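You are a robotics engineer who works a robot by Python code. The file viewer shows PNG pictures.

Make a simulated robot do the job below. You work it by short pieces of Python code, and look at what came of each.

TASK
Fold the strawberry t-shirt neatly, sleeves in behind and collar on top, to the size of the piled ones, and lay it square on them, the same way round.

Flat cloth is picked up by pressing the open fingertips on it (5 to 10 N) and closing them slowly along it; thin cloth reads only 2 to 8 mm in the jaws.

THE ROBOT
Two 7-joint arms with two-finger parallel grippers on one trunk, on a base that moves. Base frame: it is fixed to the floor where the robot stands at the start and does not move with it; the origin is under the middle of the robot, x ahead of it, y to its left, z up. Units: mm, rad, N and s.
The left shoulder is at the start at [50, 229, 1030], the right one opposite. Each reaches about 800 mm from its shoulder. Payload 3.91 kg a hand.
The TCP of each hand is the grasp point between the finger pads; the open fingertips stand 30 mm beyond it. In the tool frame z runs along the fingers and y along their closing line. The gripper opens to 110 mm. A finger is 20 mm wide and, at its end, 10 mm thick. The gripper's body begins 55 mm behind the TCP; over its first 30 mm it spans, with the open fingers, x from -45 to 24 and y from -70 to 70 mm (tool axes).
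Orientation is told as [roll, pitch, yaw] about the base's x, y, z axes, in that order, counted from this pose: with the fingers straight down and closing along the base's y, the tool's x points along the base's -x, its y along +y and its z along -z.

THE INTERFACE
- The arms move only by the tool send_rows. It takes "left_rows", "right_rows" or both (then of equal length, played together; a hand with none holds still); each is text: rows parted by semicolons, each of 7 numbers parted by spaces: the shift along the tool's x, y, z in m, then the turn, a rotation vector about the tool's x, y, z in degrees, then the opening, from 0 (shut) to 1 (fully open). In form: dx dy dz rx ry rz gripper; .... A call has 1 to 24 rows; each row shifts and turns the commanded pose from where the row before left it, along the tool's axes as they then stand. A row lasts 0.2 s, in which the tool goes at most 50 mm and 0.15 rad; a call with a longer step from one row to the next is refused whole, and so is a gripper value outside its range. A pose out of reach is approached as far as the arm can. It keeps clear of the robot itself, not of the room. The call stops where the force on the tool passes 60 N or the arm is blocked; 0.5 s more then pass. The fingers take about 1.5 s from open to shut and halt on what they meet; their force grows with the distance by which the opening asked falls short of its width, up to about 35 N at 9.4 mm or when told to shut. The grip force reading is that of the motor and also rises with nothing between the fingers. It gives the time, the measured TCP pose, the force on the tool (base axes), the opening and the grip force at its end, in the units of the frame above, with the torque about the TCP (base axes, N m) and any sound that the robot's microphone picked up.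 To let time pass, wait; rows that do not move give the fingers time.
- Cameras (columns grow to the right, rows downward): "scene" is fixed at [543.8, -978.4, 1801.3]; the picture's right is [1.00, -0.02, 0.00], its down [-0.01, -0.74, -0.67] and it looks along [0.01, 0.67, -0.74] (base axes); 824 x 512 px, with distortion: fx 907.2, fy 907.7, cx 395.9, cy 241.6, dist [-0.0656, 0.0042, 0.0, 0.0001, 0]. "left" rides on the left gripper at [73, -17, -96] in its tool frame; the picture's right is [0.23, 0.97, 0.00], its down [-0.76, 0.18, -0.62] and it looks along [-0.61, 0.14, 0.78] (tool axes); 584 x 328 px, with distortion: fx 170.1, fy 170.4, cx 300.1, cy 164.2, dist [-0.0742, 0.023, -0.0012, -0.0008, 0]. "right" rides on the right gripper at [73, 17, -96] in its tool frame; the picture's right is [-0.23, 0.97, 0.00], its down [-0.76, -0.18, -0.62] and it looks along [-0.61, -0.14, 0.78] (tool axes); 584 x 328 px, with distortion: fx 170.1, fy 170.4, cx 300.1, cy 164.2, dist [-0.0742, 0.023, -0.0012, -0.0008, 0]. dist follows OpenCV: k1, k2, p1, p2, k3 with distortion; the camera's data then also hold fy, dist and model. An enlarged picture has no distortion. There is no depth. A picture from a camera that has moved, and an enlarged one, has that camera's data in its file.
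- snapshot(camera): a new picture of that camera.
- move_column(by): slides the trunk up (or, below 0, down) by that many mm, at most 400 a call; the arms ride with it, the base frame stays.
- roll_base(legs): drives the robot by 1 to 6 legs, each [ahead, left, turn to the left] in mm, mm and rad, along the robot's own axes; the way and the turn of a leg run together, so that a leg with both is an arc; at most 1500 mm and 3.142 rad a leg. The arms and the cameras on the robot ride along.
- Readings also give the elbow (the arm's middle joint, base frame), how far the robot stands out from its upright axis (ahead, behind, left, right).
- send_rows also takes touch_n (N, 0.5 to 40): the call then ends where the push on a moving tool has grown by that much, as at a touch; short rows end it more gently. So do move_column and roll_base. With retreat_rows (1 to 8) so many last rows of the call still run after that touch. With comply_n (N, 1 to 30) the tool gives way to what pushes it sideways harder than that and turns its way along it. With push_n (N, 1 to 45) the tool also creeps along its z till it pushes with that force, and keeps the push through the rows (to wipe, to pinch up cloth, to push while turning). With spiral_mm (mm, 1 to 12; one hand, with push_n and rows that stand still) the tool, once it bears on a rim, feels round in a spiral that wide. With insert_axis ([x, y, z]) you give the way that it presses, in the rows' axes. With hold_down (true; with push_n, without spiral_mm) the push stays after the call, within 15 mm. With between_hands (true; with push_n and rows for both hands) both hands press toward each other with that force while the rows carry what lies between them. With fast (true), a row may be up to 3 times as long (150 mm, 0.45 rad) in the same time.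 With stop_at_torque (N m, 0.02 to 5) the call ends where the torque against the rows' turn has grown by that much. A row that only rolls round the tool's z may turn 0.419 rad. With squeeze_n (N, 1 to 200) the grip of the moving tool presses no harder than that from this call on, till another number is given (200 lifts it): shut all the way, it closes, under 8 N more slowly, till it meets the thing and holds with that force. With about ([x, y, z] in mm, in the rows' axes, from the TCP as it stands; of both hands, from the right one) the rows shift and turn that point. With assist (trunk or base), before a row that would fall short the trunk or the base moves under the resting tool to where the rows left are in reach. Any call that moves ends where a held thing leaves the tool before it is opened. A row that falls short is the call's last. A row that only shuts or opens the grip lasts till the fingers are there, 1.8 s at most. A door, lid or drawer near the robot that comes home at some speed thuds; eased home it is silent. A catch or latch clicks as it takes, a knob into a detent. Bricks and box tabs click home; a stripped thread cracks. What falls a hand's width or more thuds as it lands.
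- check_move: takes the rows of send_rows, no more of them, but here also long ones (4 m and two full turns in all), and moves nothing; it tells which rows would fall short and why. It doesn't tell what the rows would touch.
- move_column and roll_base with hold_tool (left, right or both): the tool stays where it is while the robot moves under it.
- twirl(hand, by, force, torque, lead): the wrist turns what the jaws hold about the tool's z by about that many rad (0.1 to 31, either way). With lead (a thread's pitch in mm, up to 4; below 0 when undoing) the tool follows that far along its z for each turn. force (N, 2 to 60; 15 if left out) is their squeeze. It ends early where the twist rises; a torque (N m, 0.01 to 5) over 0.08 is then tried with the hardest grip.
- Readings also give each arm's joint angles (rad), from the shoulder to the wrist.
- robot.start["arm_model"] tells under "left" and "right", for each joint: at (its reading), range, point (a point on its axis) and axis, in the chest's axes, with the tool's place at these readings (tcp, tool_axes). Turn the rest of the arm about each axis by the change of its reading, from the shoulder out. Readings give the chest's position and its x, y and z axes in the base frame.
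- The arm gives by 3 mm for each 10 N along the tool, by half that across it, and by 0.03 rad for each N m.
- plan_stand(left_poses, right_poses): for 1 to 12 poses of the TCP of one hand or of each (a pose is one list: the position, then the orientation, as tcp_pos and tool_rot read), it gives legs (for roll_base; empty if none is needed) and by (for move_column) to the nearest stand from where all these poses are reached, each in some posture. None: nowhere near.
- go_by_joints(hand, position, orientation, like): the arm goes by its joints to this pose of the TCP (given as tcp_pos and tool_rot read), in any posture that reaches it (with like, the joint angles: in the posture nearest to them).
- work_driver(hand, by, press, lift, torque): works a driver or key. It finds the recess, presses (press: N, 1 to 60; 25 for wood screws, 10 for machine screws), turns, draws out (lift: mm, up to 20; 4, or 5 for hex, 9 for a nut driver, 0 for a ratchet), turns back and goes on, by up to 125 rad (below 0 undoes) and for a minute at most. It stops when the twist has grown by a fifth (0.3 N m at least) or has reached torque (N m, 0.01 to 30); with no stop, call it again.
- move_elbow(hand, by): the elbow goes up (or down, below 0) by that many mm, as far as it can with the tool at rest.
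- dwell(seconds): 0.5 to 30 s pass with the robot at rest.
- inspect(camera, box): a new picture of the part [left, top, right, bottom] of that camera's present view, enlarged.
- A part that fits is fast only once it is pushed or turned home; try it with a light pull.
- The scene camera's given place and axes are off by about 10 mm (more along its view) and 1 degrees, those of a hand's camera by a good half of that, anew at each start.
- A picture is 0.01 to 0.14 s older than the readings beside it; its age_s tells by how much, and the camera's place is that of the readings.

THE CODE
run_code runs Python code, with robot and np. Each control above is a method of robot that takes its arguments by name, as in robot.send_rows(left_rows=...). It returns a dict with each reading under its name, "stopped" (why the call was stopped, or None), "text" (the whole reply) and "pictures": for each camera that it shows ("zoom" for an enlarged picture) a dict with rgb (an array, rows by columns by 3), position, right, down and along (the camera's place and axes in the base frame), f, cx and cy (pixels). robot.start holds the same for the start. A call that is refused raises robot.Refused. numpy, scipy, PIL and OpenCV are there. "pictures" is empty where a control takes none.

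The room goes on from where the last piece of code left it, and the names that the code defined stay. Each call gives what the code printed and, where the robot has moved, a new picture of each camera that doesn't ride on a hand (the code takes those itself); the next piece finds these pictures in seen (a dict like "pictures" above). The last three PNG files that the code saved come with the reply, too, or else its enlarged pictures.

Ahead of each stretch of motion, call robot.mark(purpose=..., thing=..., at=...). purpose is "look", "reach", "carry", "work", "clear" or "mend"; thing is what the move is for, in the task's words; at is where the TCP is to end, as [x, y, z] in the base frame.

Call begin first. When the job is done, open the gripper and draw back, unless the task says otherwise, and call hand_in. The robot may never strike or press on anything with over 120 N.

Request:
begin()

```text
The code runs in /workdir/runs/start0.
time: 0.0
left_tcp_pos: [347.5, -48.6, 1108.6]
left_tool_rot: [-0.004, -0.004, -0.009]
left_ft_force: [0.0, 0.0, 0.0]
left_wrist_torque: [0.0, 0.0, 0.0]
left_grip_width: 110.0
left_finger_force: 0.1
left_joint angles: [2.356, 0.094, -1.634, 1.429, -0.799, 1.689, -1.792]
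left_elbow: [270.0, 238.0, 1247.9]
right_tcp_pos: [328.0, -352.8, 1095.7]
right_tool_rot: [0.005, -0.007, -0.003]
right_ft_force: [0.0, 0.0, 0.0]
right_wrist_torque: [0.0, 0.0, 0.0]
right_grip_width: 110.0
right_finger_force: 0.1
right_joint angles: [-0.03, 2.117, 0.539, 1.861, -0.881, 1.812, -2.597]
right_elbow: [72.3, -489.0, 1199.0]
trunk travel left (down, up): [-250.0, 253.0]
robot x, y, heading: [-0.1, -1.1, 0.001]
stands out: [400.0, 300.0, 300.0, 560.0]
chest position: [-0.1, 0.2, 1029.8]
chest axes: [[1.0, 0.0, 0.0], [0.0, 1.0, 0.0], [0.0, 0.0, 1.0]]
at 0 s; pictures: scene
```

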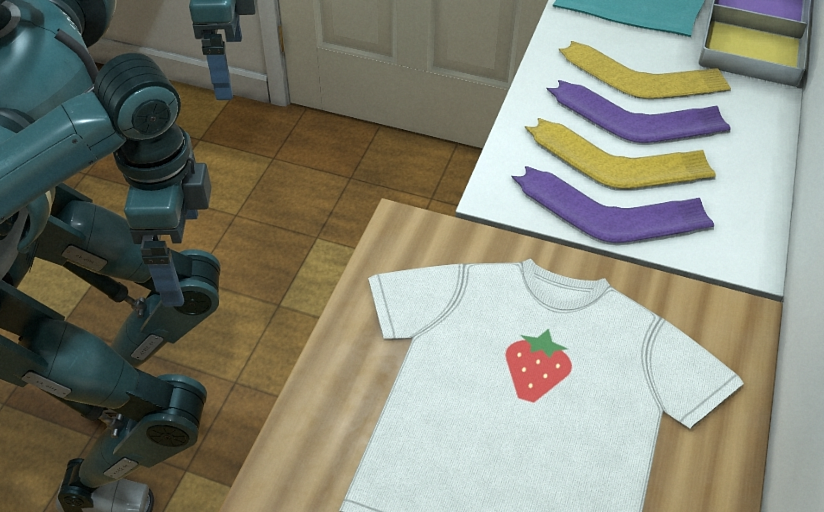

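```python
from PIL import Image
import cv2, json
print(robot.start.keys())
for c in ['left','right','scene']:
    r=robot.snapshot(camera=c)
    p=r['pictures'][c]
    print(c,{k:(v if k!='rgb' else v.shape) for k,v in p.items()})
    im=Image.fromarray(p['rgb'])
    im.resize((im.width*2,im.height*2),Image.LANCZOS).save(f'{c}0.png')
print(robot.start['arm_model'])
print(robot.start['text'])
```

```text
dict_keys(['stopped', 'text', 'time', 'left_tcp_pos', 'left_tool_rot', 'left_ft_force', 'left_wrist_torque', 'left_grip_width', 'left_finger_force', 'left_joint angles', 'left_elbow', 'right_tcp_pos', 'right_tool_rot', 'right_ft_force', 'right_wrist_torque', 'right_grip_width', 'right_finger_force', 'right_joint angles', 'right_elbow', 'trunk travel left (down, up)', 'robot x, y, heading', 'stands out', 'chest position', 'chest axes', 'pictures', 'arm_model'])
left {'position': array([ 274.7,  -65. , 1203.8]), 'right': array([-0.219 ,  0.9757, -0.0034]), 'down': array([0.7615, 0.1731, 0.6245]), 'along': array([ 0.6101,  0.1342, -0.7809]), 'f': 170.1, 'cx': 300.1, 'cy': 164.2, 'fy': 170.4, 'dist': array([-0.0742,  0.023 , -0.0012, -0.0008,  0.    ]), 'model': 'radial', 'age_s': 0.048, 'rgb': (328, 584, 3)}
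right {'position': array([ 254.7, -335.6, 1191. ]), 'right': array([0.2293, 0.9733, 0.0069]), 'down': array([ 0.7567, -0.1827,  0.6277]), 'along': array([ 0.6123, -0.1387, -0.7785]), 'f': 170.1, 'cx': 300.1, 'cy': 164.2, 'fy': 170.4, 'dist': array([-0.0742,  0.023 , -0.0012, -0.0008,  0.    ]), 'model': 'radial', 'age_s': 0.041, 'rgb': (328, 584, 3)}
scene {'position': array([ 543.8, -978.4, 1801.3]), 'right': array([ 0.9998, -0.0188,  0.    ]), 'down': array([-0.0139, -0.7396, -0.6729]), 'along': array([ 0.0126,  0.6728, -0.7397]), 'f': 907.2, 'cx': 395.9, 'cy': 241.6, 'fy': 907.7, 'dist': array([-0.0656,  0.0042,  0.    ,  0.0001,  0.    ]), 'model': 'radial', 'age_s': 0.045, 'rgb': (512, 824, 3)}
{'left': {'at': [2.35654, 0.0946, -1.6338, 1.42908, -0.79919, 1.68913, -1.79263], 'range': [[-1.15192, 2.96706], [-0.40143, 2.56563], [-2.56563, 2.56563], [0.03491, 2.51327], [-2.86234, 2.86234], [-2.00713, 2.00713], [-3.00197, 3.00197]], 'point': [[50.0, 164.6, 0.0], [50.0, 229.0, 0.0], [115.4, 237.8, 65.5], [270.4, 238.4, 218.7], [304.1, 150.0, 244.3], [346.8, -48.0, 269.0], [347.0, -48.1, 214.0]], 'axis': [[0.0, -1.0, 0.0], [-0.7073, 0.0, 0.7069], [-0.7037, -0.0945, -0.7041], [0.7017, 0.0626, -0.7097], [-0.2095, 0.9702, -0.1214], [0.9774, 0.2113, 0.0025], [-0.0032, 0.0029, 1.0]], 'slides': [False, False, False, False, False, False, False], 'tcp': [347.4, -48.5, 79.0], 'tool_axes': [[-1.0, 0.009, -0.0032], [0.009, 1.0, -0.0028], [0.0032, -0.0029, -1.0]]}, 'right': {'at': [-0.02932, 2.11674, 0.53843, 1.86, -0.88226, 1.81165, -2.5974], 'range': [[-1.15192, 2.96706], [-0.40143, 2.56563], [-2.56563, 2.56563], [0.03491, 2.51327], [-2.86234, 2.86234], [-2.00713, 2.00713], [-3.00197, 3.00197]], 'point': [[50.0, -164.6, 0.0], [50.0, -229.0, 0.0], [51.4, -308.5, 48.3], [72.1, -488.6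, 169.1], [157.1, -455.6, 205.2], [326.5, -353.8, 255.8], [327.0, -353.5, 200.8]], 'axis': [[0.0, -1.0, 0.0], [-0.9996, 0.0, 0.0293], [0.0152, -0.8546, 0.519], [-0.4911, 0.4457, 0.7484], [0.8304, 0.499, 0.2477], [-0.5152, 0.8571, 0.0006], [0.0078, 0.0053, -1.0]], 'slides': [False, False, False, False, False, False, False], 'tcp': [328.0, -352.8, 65.8], 'tool_axes': [[-1.0, 0.003, -0.0078], [0.003, 1.0, 0.0054], [0.0078, 0.0053, -1.0]]}}
time: 0.0
left_tcp_pos: [347.5, -48.6, 1108.6]
left_tool_rot: [-0.004, -0.004, -0.009]
left_ft_force: [0.0, 0.0, 0.0]
left_wrist_torque: [0.0, 0.0, 0.0]
left_grip_width: 110.0
left_finger_force: 0.1
left_joint angles: [2.356, 0.094, -1.634, 1.429, -0.799, 1.689, -1.792]
left_elbow: [270.0, 238.0, 1247.9]
right_tcp_pos: [328.0, -352.8, 1095.7]
right_tool_rot: [0.005, -0.007, -0.003]
right_ft_force: [0.0, 0.0, 0.0]
right_wrist_torque: [0.0, 0.0, 0.0]
right_grip_width: 110.0
right_finger_force: 0.1
right_joint angles: [-0.03, 2.117, 0.539, 1.861, -0.881, 1.812, -2.597]
right_elbow: [72.3, -489.0, 1199.0]
trunk travel left (down, up): [-250.0, 253.0]
robot x, y, heading: [-0.1, -1.1, 0.001]
stands out: [400.0, 300.0, 300.0, 560.0]
chest position: [-0.1, 0.2, 1029.8]
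chest axes: [[1.0, 0.0, 0.0], [0.0, 1.0, 0.0], [0.0, 0.0, 1.0]]
at 0 s; pictures: left0.png, right0.png, scene0.png
```

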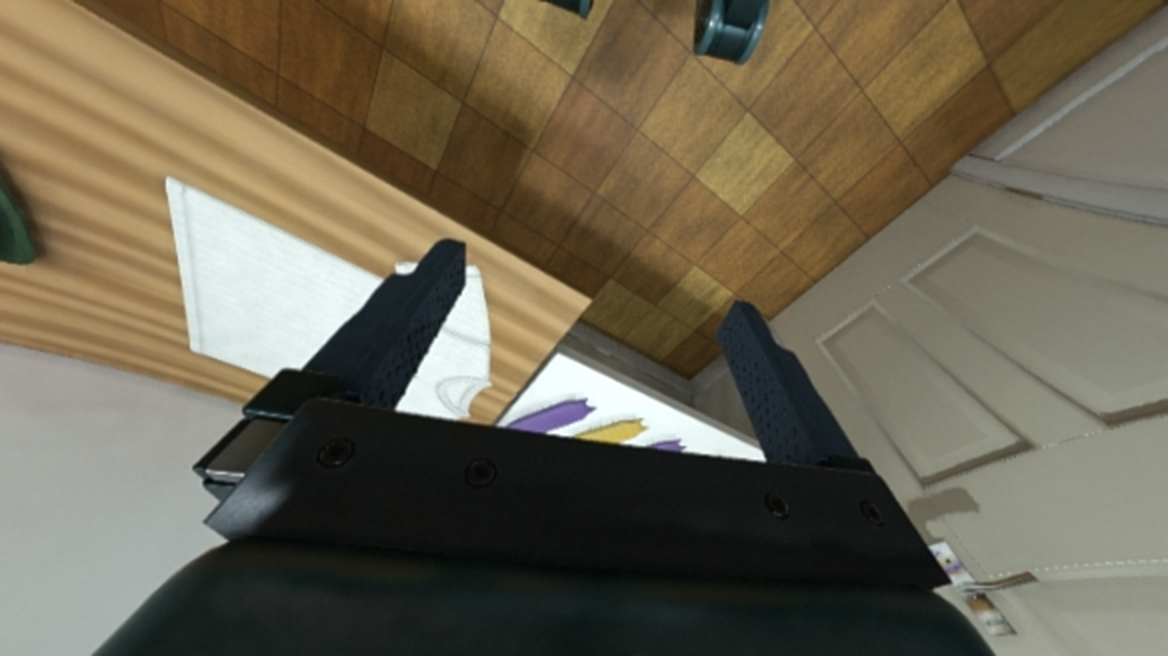

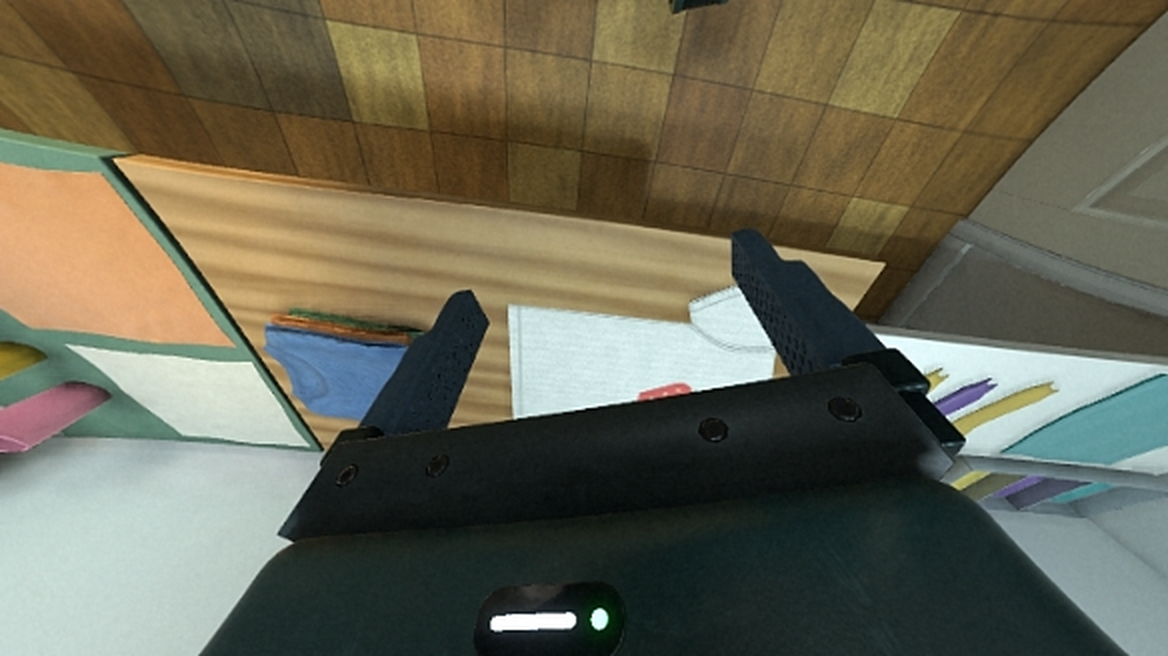

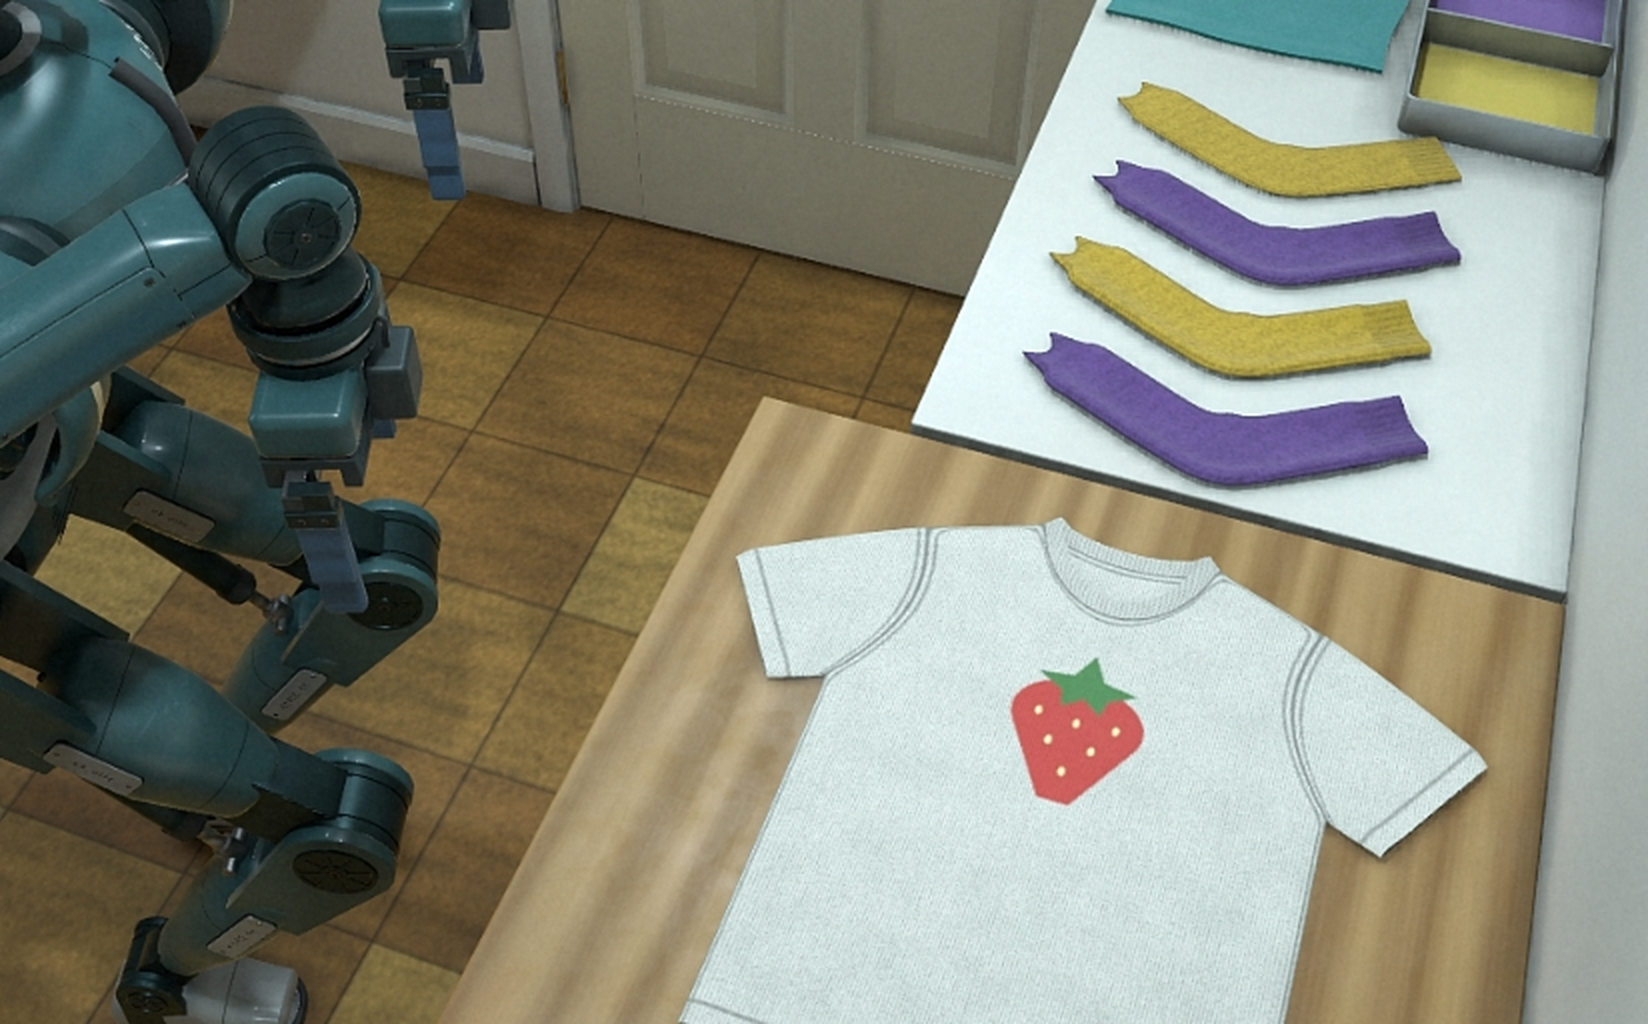

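```python
from scipy.spatial.transform import Rotation as Rot
from scipy.optimize import least_squares
P0={c:robot.snapshot(camera=c)['pictures'][c] for c in ['left','right','scene']}
def Kd(p):
    K=np.array([[p['f'],0,p['cx']],[0,p.get('fy',p['f']),p['cy']],[0,0,1.]])
    d=np.array(p.get('dist',np.zeros(5)),float)
    return K,d
def Rc(p): return np.array([p['right'],p['down'],p['along']],float)
def ray(p,uv):
    K,d=Kd(p)
    n=cv2.undistortPointsIter(np.array([[uv]],float),K,d,None,None,(3,100,1e-9))[0,0]
    v=Rc(p).T@np.array([n[0],n[1],1.]); return v/np.linalg.norm(v)
def onz(p,uv,z):
    v=ray(p,uv); o=np.array(p['position'],float); return o+v*(z-o[2])/v[2]
def proj(p,X):
    X=np.atleast_2d(np.array(X,float)); K,d=Kd(p)
    c=(X-np.array(p['position']))@Rc(p).T
    x=c[:,0]/c[:,2]; y=c[:,1]/c[:,2]; r2=x*x+y*y
    k=1+d[0]*r2+d[1]*r2**2+d[4]*r2**3
    xd=x*k+2*d[2]*x*y+d[3]*(r2+2*x*x); yd=y*k+d[2]*(r2+2*y*y)+2*d[3]*x*y
    uv=np.stack([K[0,0]*xd+K[0,2],K[1,1]*yd+K[1,2]],1)
    uv[(c[:,2]<=1)|(r2>5.5)]=-1e4
    return uv
def tri(obs):
    A=np.zeros((3,3));b=np.zeros(3)
    for p,uv in obs:
        v=ray(p,uv);M=np.eye(3)-np.outer(v,v);A+=M;b+=M@np.array(p['position'])
    X=np.linalg.solve(A,b)
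    return X,[float(np.linalg.norm(proj(p,X)[0]-uv).round(1)) for p,uv in obs]
S,L,R=P0['scene'],P0['left'],P0['right']
print('table corner',tri([(S,(382,199)),(L,(295.5,149)),(R,(442.3,131.3))]))
print('hem near',tri([(S,(339.5,511)),(L,(83.5,88.5)),(R,(254.5,152.5))]))
print('armpit near',tri([(S,(412.5,338)),(R,(345,161))]))
print('sleeve lower near',tri([(S,(384,339)),(L,(197.5,131.5)),(R,(344.5,150.5))]))
print('sleeve upper near',tri([(S,(368.5,277.5)),(L,(239,132.5))]))
print('collar near',tri([(S,(530,259.5)),(L,(246,191.5))]))
for c,box in [('right',[110,120,270,230]),('right',[230,120,400,230]),('left',[60,70,280,220])]:
    r=robot.inspect(camera=c,box=box); z=r['pictures']['zoom']; print(z['rgb'].shape,z['f'],z['cx'],z['cy'])
```

```text
table corner (array([533.33909777, -17.22107926, 820.88458546]), [10.1, 3.1, 3.2])
hem near (array([ 478.76171135, -510.20609944,  822.70143932]), [8.2, 6.0, 0.5])
armpit near (array([ 574.39261534, -270.04164692,  819.36949492]), [7.4, 3.5])
sleeve lower near (array([ 532.07471378, -274.02266682,  824.17830071]), [9.4, 2.9, 2.2])
sleeve upper near (array([ 513.27959829, -167.45859251,  828.03368322]), [6.7, 3.8])
collar near (array([ 741.40604984, -143.49612716,  825.10598225]), [9.9, 4.2])
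(327, 584, 3) 477.5 617.4 130.4
(327, 584, 3) 490.5 245.9 130.7
(327, 584, 3) 353.4 574.8 204.8
at 0 s; pictures: 008_zoom.png, 009_zoom.png, 010_zoom.png
```

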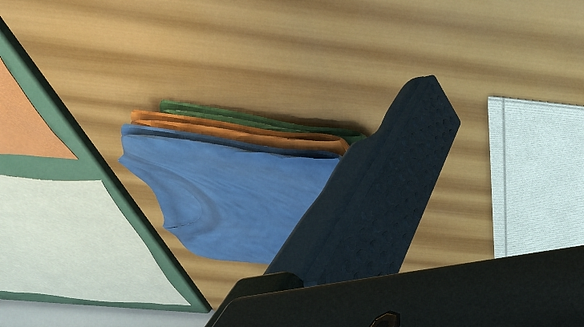

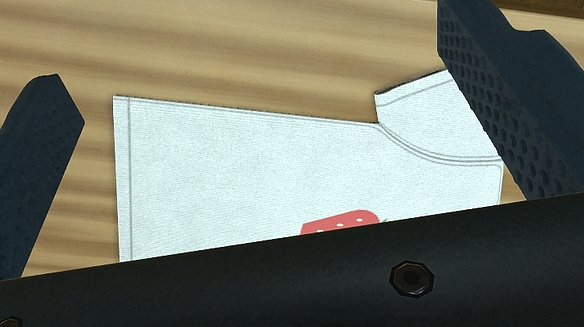

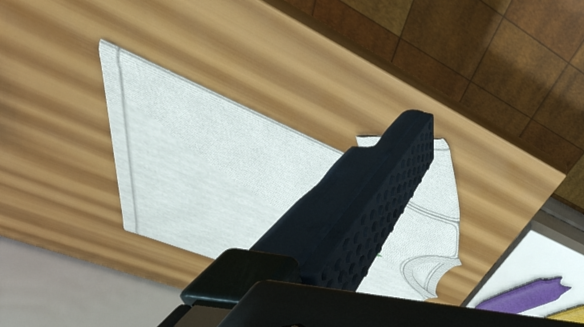

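```python
def ortho(p,z,x0,x1,y0,y1,s=1.0,grid=50,fr=None):
    # picture: up = +x, left = +y (as the robot sees the table). fr: (origin xy, angle) of a table frame
    xs=np.arange(x1,x0,-1/s); ys=np.arange(y1,y0,-1/s)
    X,Y=np.meshgrid(xs,ys,indexing='ij')
    pts=np.stack([X.ravel(),Y.ravel(),np.full(X.size,z)],1)
    if fr is not None:
        o,a=fr; c,sn=np.cos(a),np.sin(a)
        pts[:,:2]=pts[:,:2]@np.array([[c,sn],[-sn,c]])+np.array(o)
    uv=proj(p,pts).astype(np.float32).reshape(X.shape+(2,))
    im=cv2.remap(p['rgb'],uv[...,0],uv[...,1],cv2.INTER_CUBIC,borderValue=(0,0,0))
    im=np.ascontiguousarray(im)
    if grid:
        ov=im.copy()
        for x in np.arange(np.ceil(x0/grid)*grid,x1,grid):
            r=int(round((x1-x)*s)); cv2.line(ov,(0,r),(im.shape[1],r),(255,0,0),1)
        for y in np.arange(np.ceil(y0/grid)*grid,y1,grid):
            c_=int(round((y1-y)*s)); cv2.line(ov,(c_,0),(c_,im.shape[0]),(255,0,0),1)
        im=cv2.addWeighted(ov,0.3,im,0.7,0)
        for x in np.arange(np.ceil(x0/grid)*grid,x1,grid):
            r=int(round((x1-x)*s)); cv2.putText(im,str(int(x)),(2,r-2),0,0.4,(255,255,0),1)
        for y in np.arange(np.ceil(y0/grid)*grid,y1,grid):
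            c_=int(round((y1-y)*s)); cv2.putText(im,str(int(y)),(c_+2,12),0,0.4,(255,255,0),1)
    return im
def save(im,n): Image.fromarray(im).save(n)
for c in P0: save(ortho(P0[c],822,150,1150,-1250,100,1.0,100),f'o_{c}.png')
```

```text
at 0 s; pictures: o_left.png, o_right.png, o_scene.png
```

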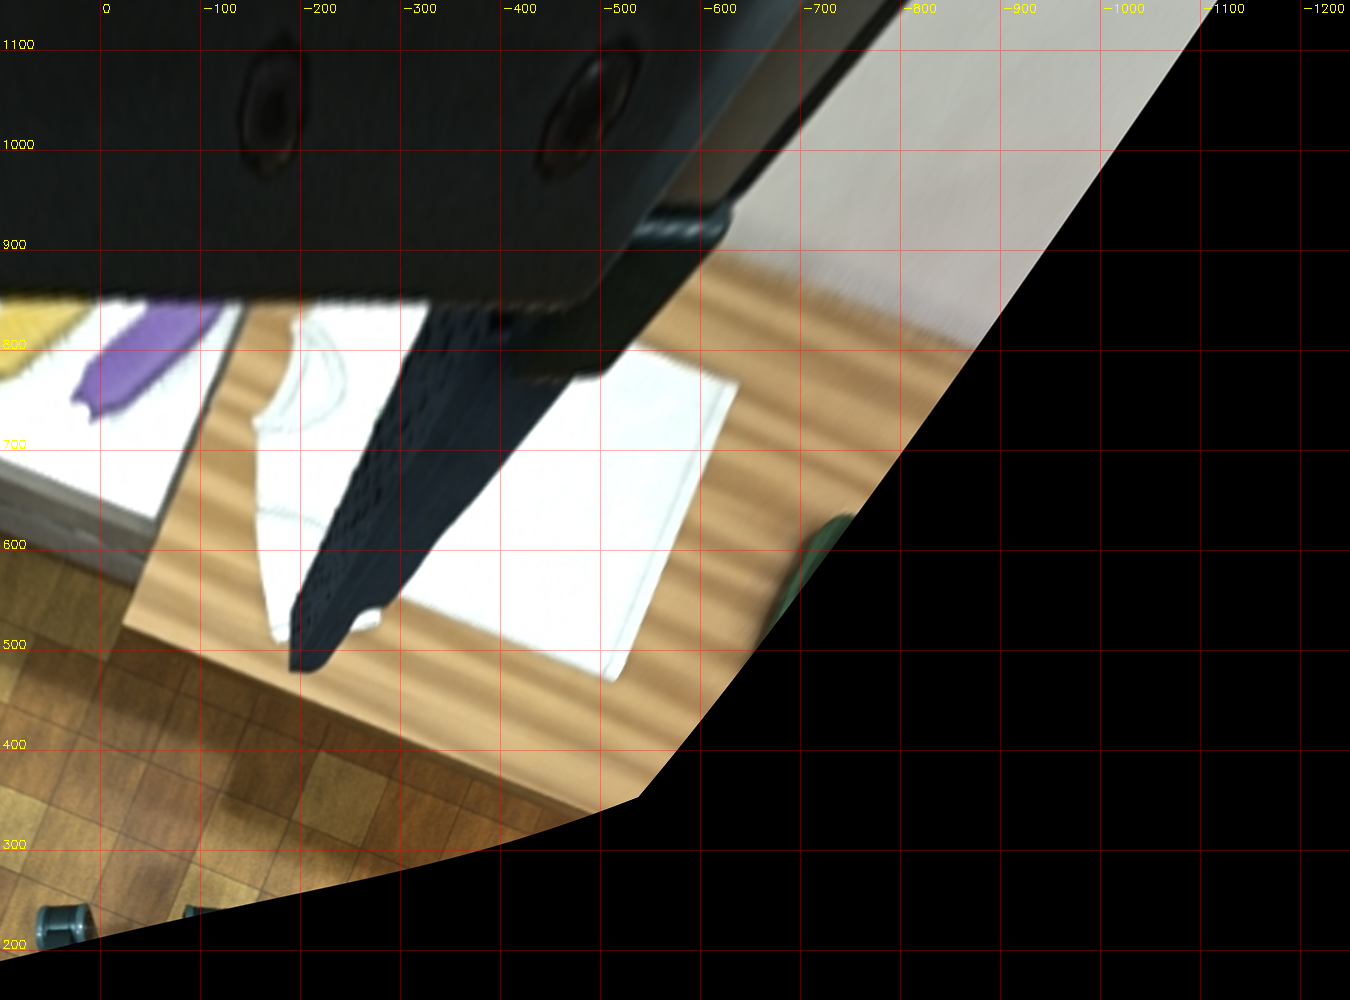

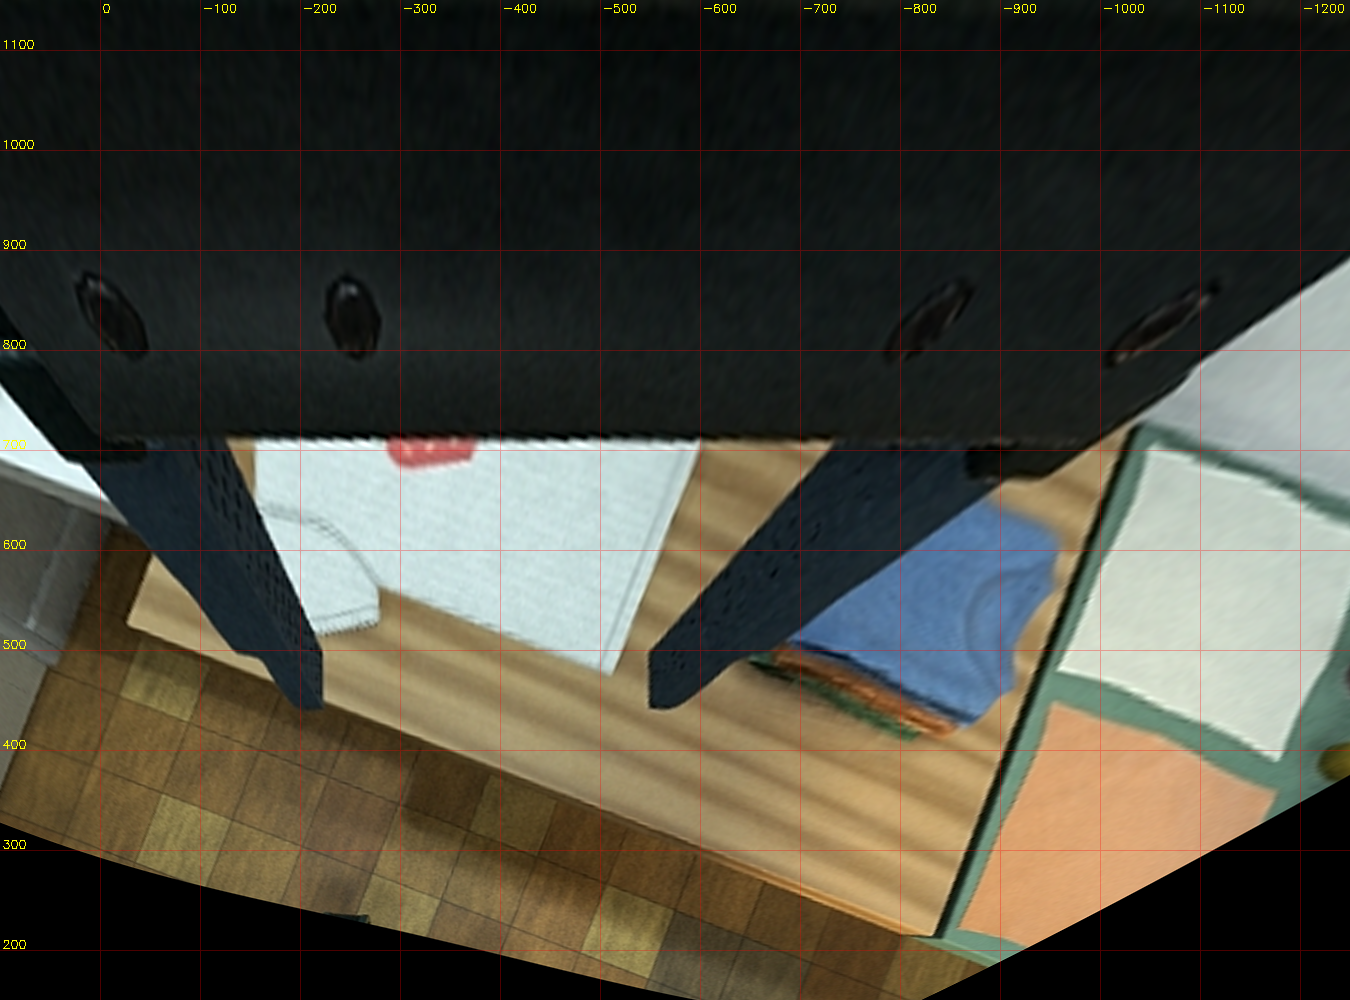

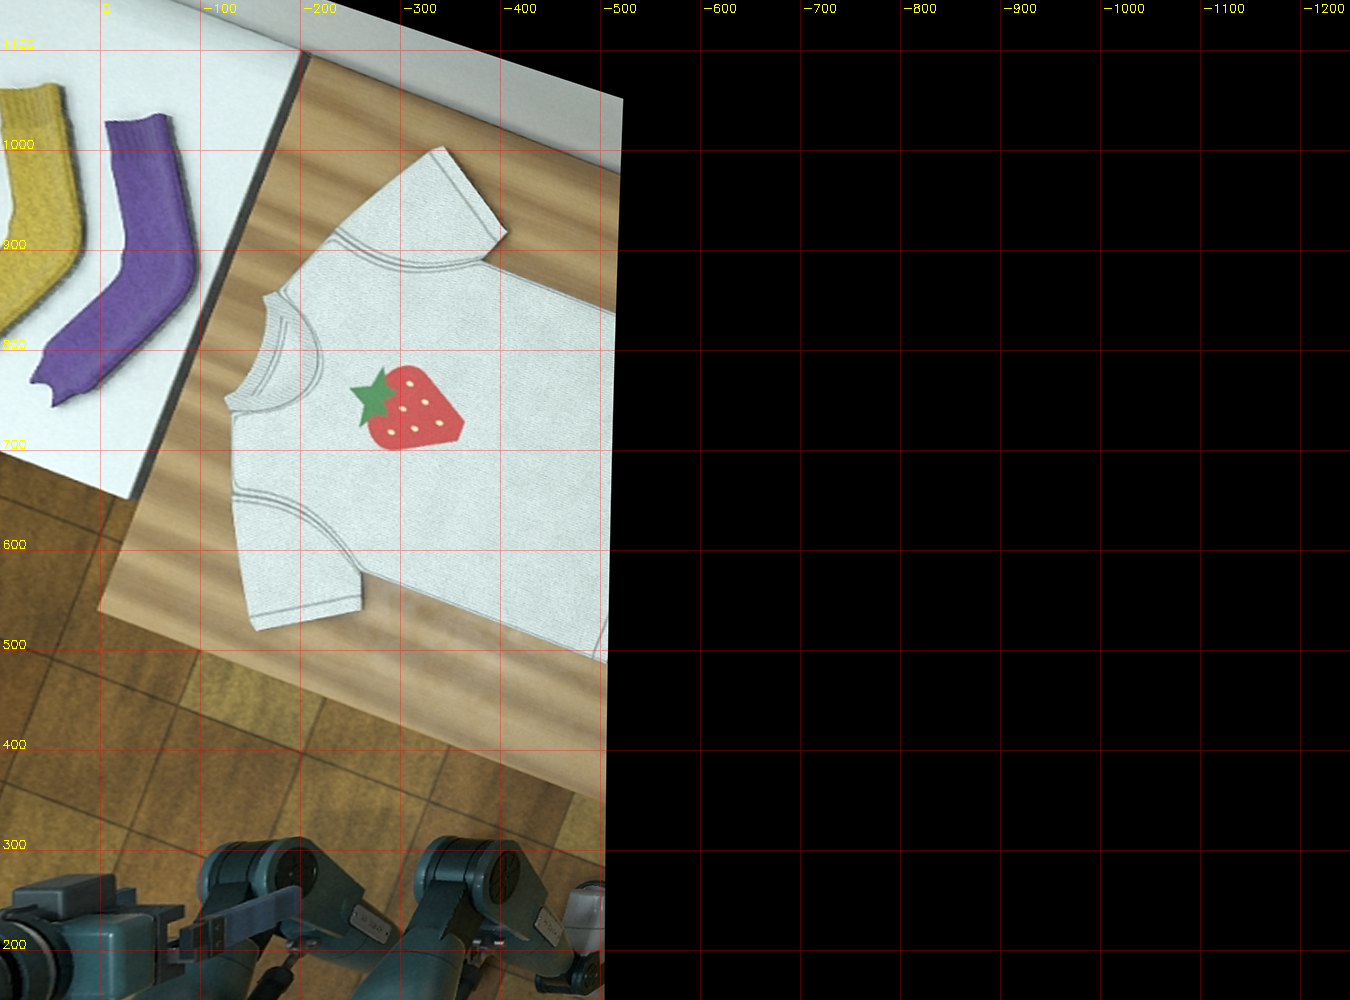

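```python
ims=[]
for box in [[500,240,640,327],[350,250,490,350],[640,340,780,440],[320,430,450,511]]:
    z=robot.inspect(camera='scene',box=box)['pictures']['zoom']; ims.append(z['rgb']); print(z['rgb'].shape)
h=min(i.shape[0] for i in ims);w=min(i.shape[1] for i in ims)
save(np.vstack([np.hstack([ims[0][:h,:w],ims[1][:h,:w]]),np.hstack([ims[2][:h,:w],ims[3][:h,:w]])]),'z.png')
z=robot.inspect(camera='right',box=[122,140,222,220])['pictures']['zoom']
save(cv2.resize(z['rgb'],None,fx=2,fy=2,interpolation=cv2.INTER_CUBIC),'z2.png')
print('knee L',tri([(S,(200,288)),(L,(365,10))]))
for y in (-100,-150,-200):
    v=ray(S,(205,400)); o=S['position']; print(y,o+v*(y-o[1])/v[1])
for uv in [(98,70),(50,200),(152,495)]:
  for y in (0,-100):
    v=ray(S,uv); o=S['position']; print(uv,y,o+v*(y-o[1])/v[1])
```

```text
(511, 824, 3)
(511, 824, 3)
(511, 824, 3)
(511, 824, 3)
knee L (array([174.71251123, 135.67747663, 449.56520372]), [6.2, 4.6])
-100 [ 220.61050723 -100.          424.10853783]
-150 [ 239.00699475 -150.          502.50058372]
-200 [ 257.40348227 -200.          580.89262961]
(98, 70) 0 [1.66561989e+02 1.13686838e-13 1.07214772e+03]
(98, 70) -100 [ 205.11861347 -100.         1146.67269004]
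(50, 200) 0 [ 3.45536320e+01 -1.13686838e-13  8.30733516e+02]
(50, 200) -100 [  86.60252488 -100.          929.93287085]
(152, 495) 0 [  -4.13492091    0.         -136.23648228]
(152, 495) -100 [  51.86823945 -100.           61.79463815]
at 0 s; pictures: z.png, z2.png
```

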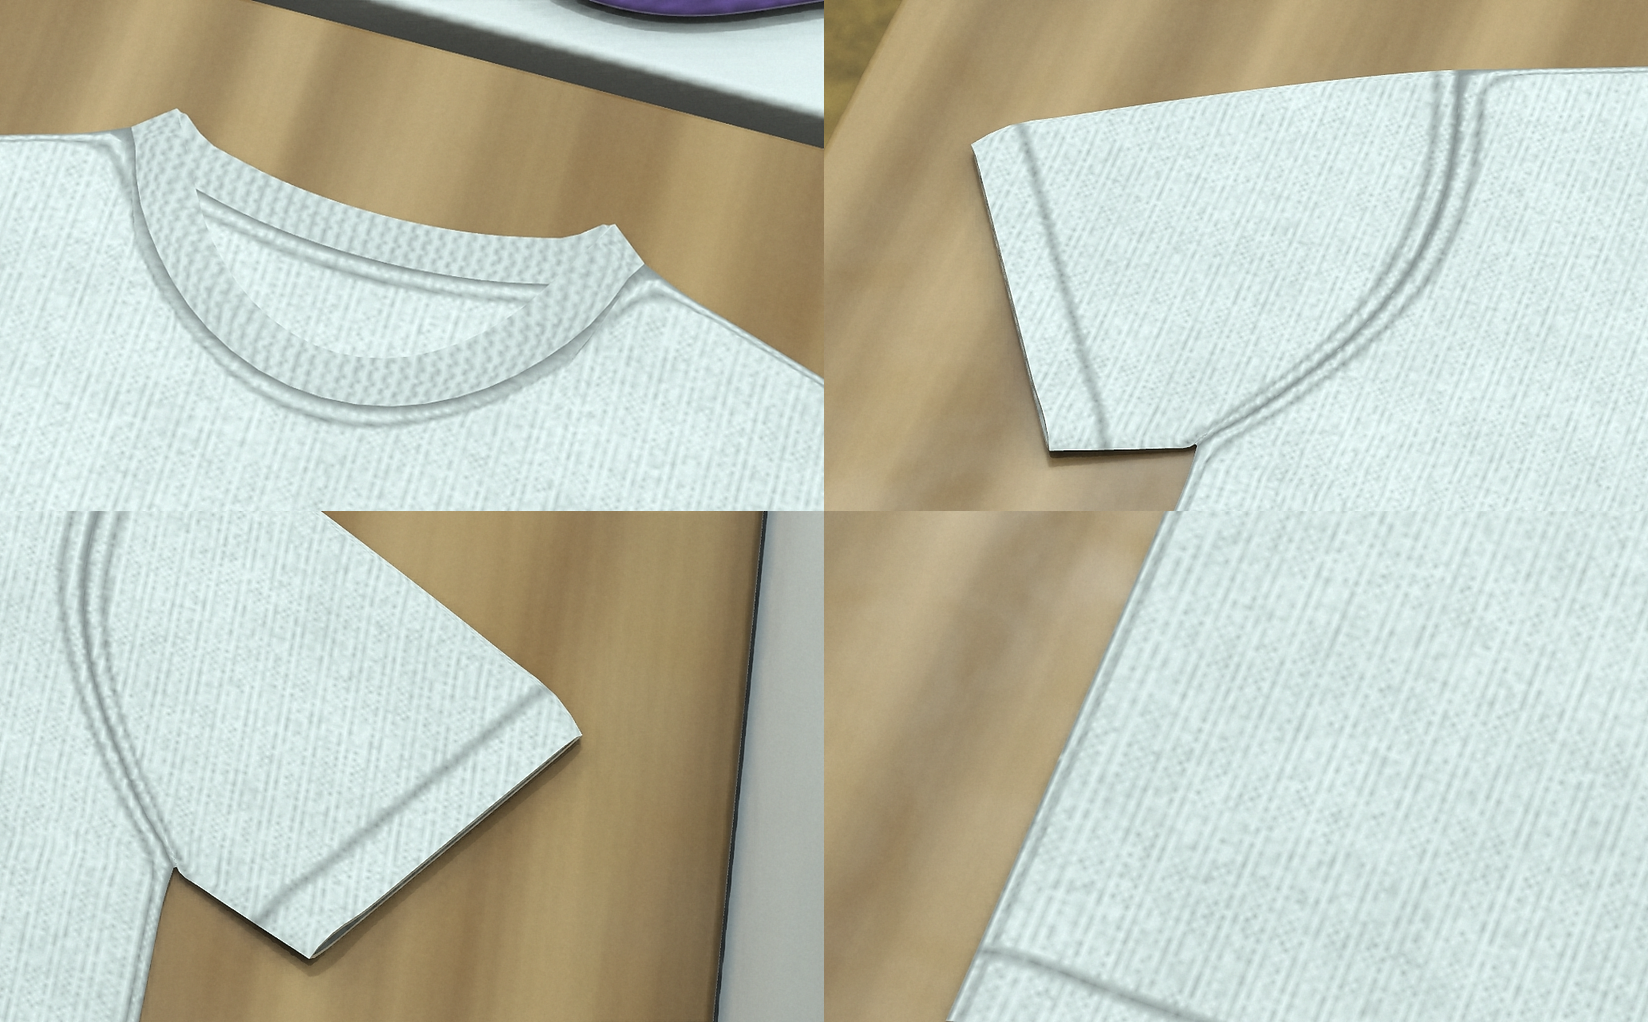

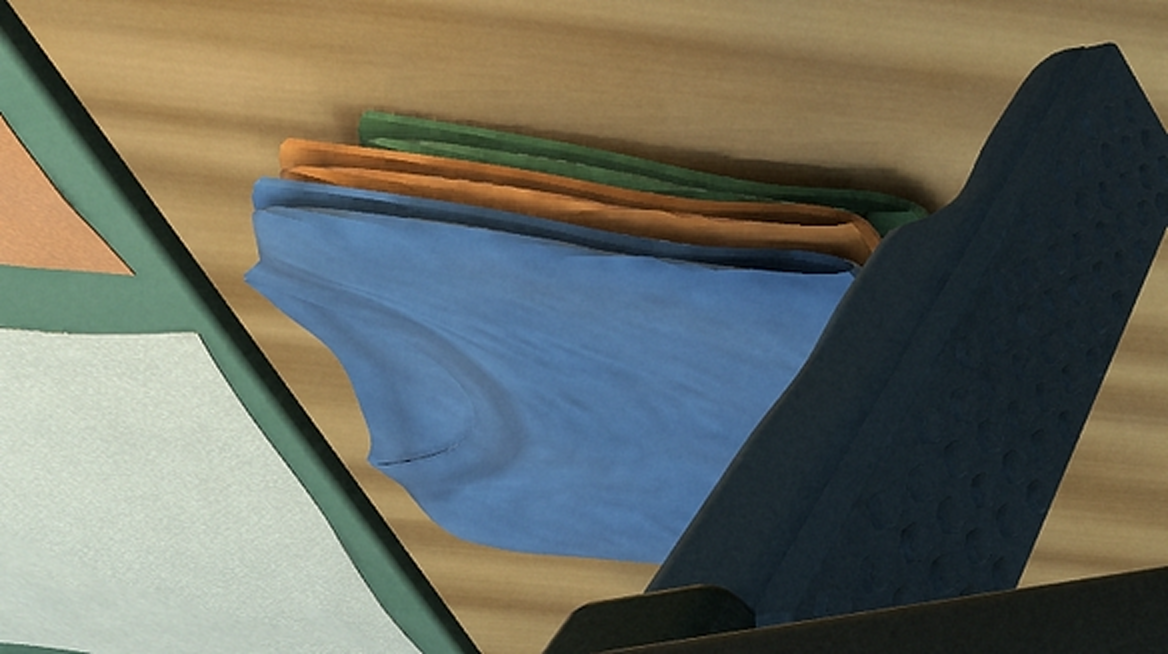

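```python
AM=robot.start['arm_model']
def fk(hand,q):
    m=AM[hand]; Rm=np.eye(3); t=np.zeros(3); pts=[]
    for i in range(7):
        a=np.array(m['axis'][i]); a/=np.linalg.norm(a); p=np.array(m['point'][i])
        pts.append(Rm@p+t)
        Ri=Rot.from_rotvec(a*(q[i]-m['at'][i])).as_matrix()
        t=t+Rm@(p-Ri@p); Rm=Rm@Ri
    return Rm@np.array(m['tcp'])+t, Rm@np.array(m['tool_axes']).T, pts
R0=np.diag([-1.,1.,-1.])
def rpy2R(r): return Rot.from_euler('xyz',r).as_matrix()@R0
def R2rpy(Rm): return Rot.from_matrix(Rm@R0.T).as_euler('xyz')
TA=np.radians(-20.9); TO=np.array([527.,-22.])
def Rz(a): return Rot.from_euler('z',a).as_matrix()
def T2B(p):
    p=np.array(p,float); return Rz(TA)@p+np.array([TO[0],TO[1],0])
def B2T(p):
    p=np.array(p,float); return Rz(-TA)@(p-np.array([TO[0],TO[1],0]))
def ori(yaw,tu=0,tv=0):
    # table-frame tool orientation: yaw, then fingers leaned toward +u by tu and toward +v by tv (deg)
    return Rot.from_euler('x',tv,degrees=True).as_matrix()@Rot.from_euler('y',-tu,degrees=True).as_matrix()@Rz(np.radians(yaw))@R0
def ik(hand,p,Rm,q0):
    rg=np.array(AM[hand]['range'])
    def f(q):
        pp,RR,_=fk(hand,q)
        return np.r_[pp-p,200*Rot.from_matrix(RR@Rm.T).as_rotvec(),0.5*(q-q0)]
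    s=least_squares(f,np.clip(q0,rg[:,0]+.06,rg[:,1]-.06),bounds=(rg[:,0]+.05,rg[:,1]-.05))
    return s.x,np.linalg.norm(s.fun[:6])
def test(stand,hz,seq):
    for hand in seq:
        q=np.array(AM[hand]['at'])
        for (p,o) in seq[hand]:
            pc=np.array(p,float)-np.array([stand[0],stand[1],hz])
            q,e=ik(hand,pc,ori(*o),q)
            print(hand,p,o,'err %.1f'%e,q.round(2),'elbow',(fk(hand,q)[2][3]+[stand[0],stand[1],hz]).round())
seq={'left':[((150,-150,1000),(45,)),((190,-90,850),(90,)),((120,-90,1100),(90,15)),((40,-90,1230),(90,30)),((200,-90,1050),(90,0)),((385,-90,860),(90,0)),((40,-140,850),(90,)),((300,-140,870),(90,-30)),((360,-80,850),(90,)),((360,-450,870),(90,))],
'right':[((150,-500,1000),(-45,)),((190,-455,850),(-90,)),((120,-455,1100),(-90,15)),((40,-455,1230),(-90,30)),((200,-455,1050),(-90,0)),((385,-455,860),(-90,0)),((130,-455,850),(-90,)),((240,-455,870),(-90,-30)),((200,-80,850),(-90,)),((200,-450,870),(-90,))]}
test((-240,-285),1150,seq)
def pose(p,o): return list(T2B(p).round(1))+list(R2rpy(Rz(TA)@ori(*o)).round(3))
r=robot.plan_stand(left_poses=[[float(x) for x in pose(*a)] for a in seq['left'][1:8]],right_poses=[[float(x) for x in pose(*a)] for a in seq['right'][1:8]])
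print(r['text'])
print(T2B((-240,-285,0)))
```

```text
left (150, -150, 1000) (45,) err 0.0 [ 2.15  0.62 -2.11  2.03 -1.22  1.23 -1.13] elbow [  35.  111. 1284.]
left (190, -90, 850) (90,) err 0.0 [ 1.86  0.65 -2.33  1.86 -1.49  0.96 -0.48] elbow [  59.  120. 1210.]
left (120, -90, 1100) (90, 15) err 0.0 [ 2.48  0.92 -2.06  2.27 -1.25  1.38 -0.35] elbow [ -59.  181. 1303.]
left (40, -90, 1230) (90, 30) err 0.0 [ 2.85  0.99 -1.8   2.32 -1.    1.6  -0.28] elbow [-132.  193. 1327.]
left (200, -90, 1050) (90, 0) err 0.0 [ 2.19  0.74 -2.08  1.84 -1.15  1.4  -0.62] elbow [  11.  140. 1282.]
left (385, -90, 860) (90, 0) err 0.0 [ 1.57  0.25 -2.08  0.72 -1.17  1.24 -1.17] elbow [ 114.    5. 1140.]
left (40, -140, 850) (90,) err 0.0 [ 1.58  0.75 -2.04  2.36 -1.91  1.24  0.1 ] elbow [  49.  142. 1142.]
left (300, -140, 870) (90, -30) err 0.0 [ 1.39  0.09 -1.64  0.48 -1.38  1.86 -1.17] elbow [ 115.  -47. 1094.]
left (360, -80, 850) (90,) err 0.0 [ 1.4   0.42 -1.63  0.94 -1.62  1.37 -1.04] elbow [  97.   52. 1100.]
left (360, -450, 870) (90,) err 60.5 [ 1.39 -0.35 -1.57  0.49 -1.72  1.25 -0.72] elbow [  90. -182. 1100.]
right (150, -500, 1000) (-45,) err 0.0 [-0.63  2.52  0.53  2.08 -1.01  0.98 -1.47] elbow [ -25. -687. 1348.]
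right (190, -455, 850) (-90,) err 35.8 [-1.1   2.52  0.64  1.97 -1.42  0.76 -0.46] elbow [  48. -686. 1252.]
right (120, -455, 1100) (-90, 15) err 0.0 [-0.49  2.4   0.89  2.25 -1.14  1.19 -0.35] elbow [ -67. -713. 1355.]
right (40, -455, 1230) (-90, 30) err 0.0 [-0.1   2.29  1.13  2.3  -0.92  1.44 -0.31] elbow [-160. -735. 1366.]
right (200, -455, 1050) (-90, 0) err 0.0 [-0.87  2.52  0.95  1.83 -1.06  1.3  -0.62] elbow [  16. -682. 1310.]
right (385, -455, 860) (-90, 0) err 125.3 [-1.1   2.52  0.67  1.6  -1.18  0.67 -0.88] elbow [  48. -686. 1253.]
right (130, -455, 850) (-90,) err 19.4 [-1.1   2.52  0.63  2.13 -1.56  0.78 -0.25] elbow [  48. -686. 1252.]
right (240, -455, 870) (-90, -30) err 94.3 [-1.1   2.52  0.68  1.68 -0.85  1.07 -0.94] elbow [  48. -685. 1253.]
right (200, -80, 850) (-90,) err 296.5 [-1.1   2.52  0.96  2.18 -1.51  0.49 -0.11] elbow [  48. -682. 1258.]
right (200, -450, 870) (-90,) err 31.8 [-1.1   2.52  0.7   1.94 -1.38  0.83 -0.49] elbow [  48. -685. 1253.]
legs: [[300.0, -150.0, 0.0], [0.0, 0.0, -0.262]]
by: -100.0
[ 201.12059636 -202.63115534    0.        ]
at 0 s; pictures: scene
```

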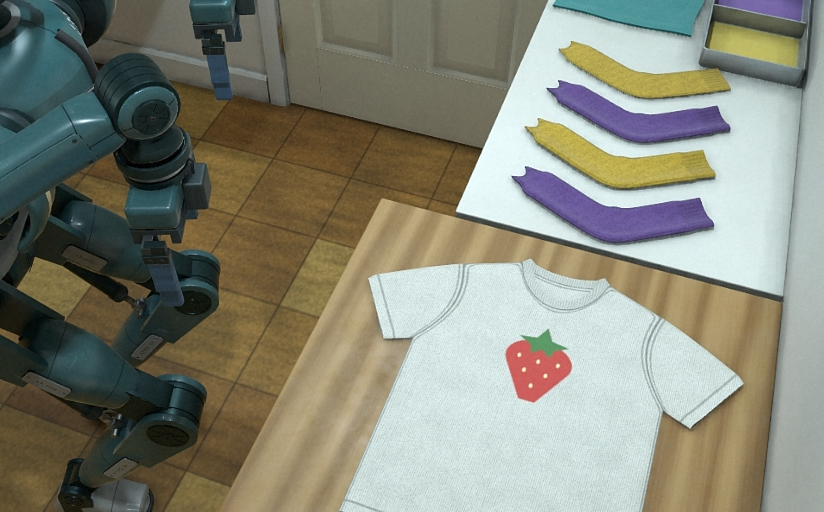

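```python
def leg_to(st,u,v,head=None):
    x,y,h=st['robot x, y, heading']; head=TA if head is None else head
    g=T2B((u,v,0))[:2]; d=Rz(-h)[:2,:2]@(g-np.array([x,y])); th=head-h
    if abs(th)>1e-3:
        V=np.array([[np.sin(th),-(1-np.cos(th))],[1-np.cos(th),np.sin(th)]])/th; d=np.linalg.solve(V,d)
    return [float(d[0]),float(d[1]),float(th)]
def snaps(cs=('left','right','scene')): return {c:robot.snapshot(camera=c)['pictures'][c] for c in cs}
FR=(TO,TA)
def tview(p,z,u0=-50,u1=620,v0=-950,v1=50,s=1.3,grid=50): return ortho(p,z,u0,u1,v0,v1,s,grid,FR)
lg=leg_to(robot.start,-212,-280); print(lg)
robot.mark(purpose='reach',thing='strawberry t-shirt',at=[float(x) for x in T2B((135,-328,1108))])
st=robot.roll_base(legs=[lg]); print(st['text'])
P1=snaps()
save(tview(P1['right'],822),'a.png'); save(tview(P1['left'],822),'b.png')
```

```text
[264.2684993183836, -162.89105645324898, -0.36577381366681483]
time: 2.2
left_tcp_pos: [536.9, -374.9, 1108.7]
left_tool_rot: [-0.004, -0.003, -0.373]
left_ft_force: [0.1, 0.1, -0.1]
left_wrist_torque: [-0.01, 0.01, 0.0]
left_grip_width: 110.0
left_finger_force: 0.0
left_joint angles: [2.356, 0.094, -1.634, 1.429, -0.799, 1.689, -1.792]
left_elbow: [567.0, -80.1, 1248.0]
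right_tcp_pos: [410.2, -652.0, 1095.7]
right_tool_rot: [0.005, -0.009, -0.368]
right_ft_force: [0.0, 0.0, 0.2]
right_wrist_torque: [0.0, 0.0, 0.0]
right_grip_width: 110.0
right_finger_force: 0.1
right_joint angles: [-0.03, 2.117, 0.539, 1.861, -0.881, 1.812, -2.597]
right_elbow: [122.9, -688.0, 1198.9]
trunk travel left (down, up): [-250.0, 253.0]
robot x, y, heading: [226.0, -205.1, -0.363]
stands out: [390.0, 300.0, 300.0, 560.0]
chest position: [229.6, -205.8, 1029.8]
chest axes: [[0.9343, -0.3564, 0.0003], [0.3564, 0.9343, -0.0003], [-0.0001, 0.0004, 1.0]]
at 2 s; pictures: scene, a.png, b.png
```

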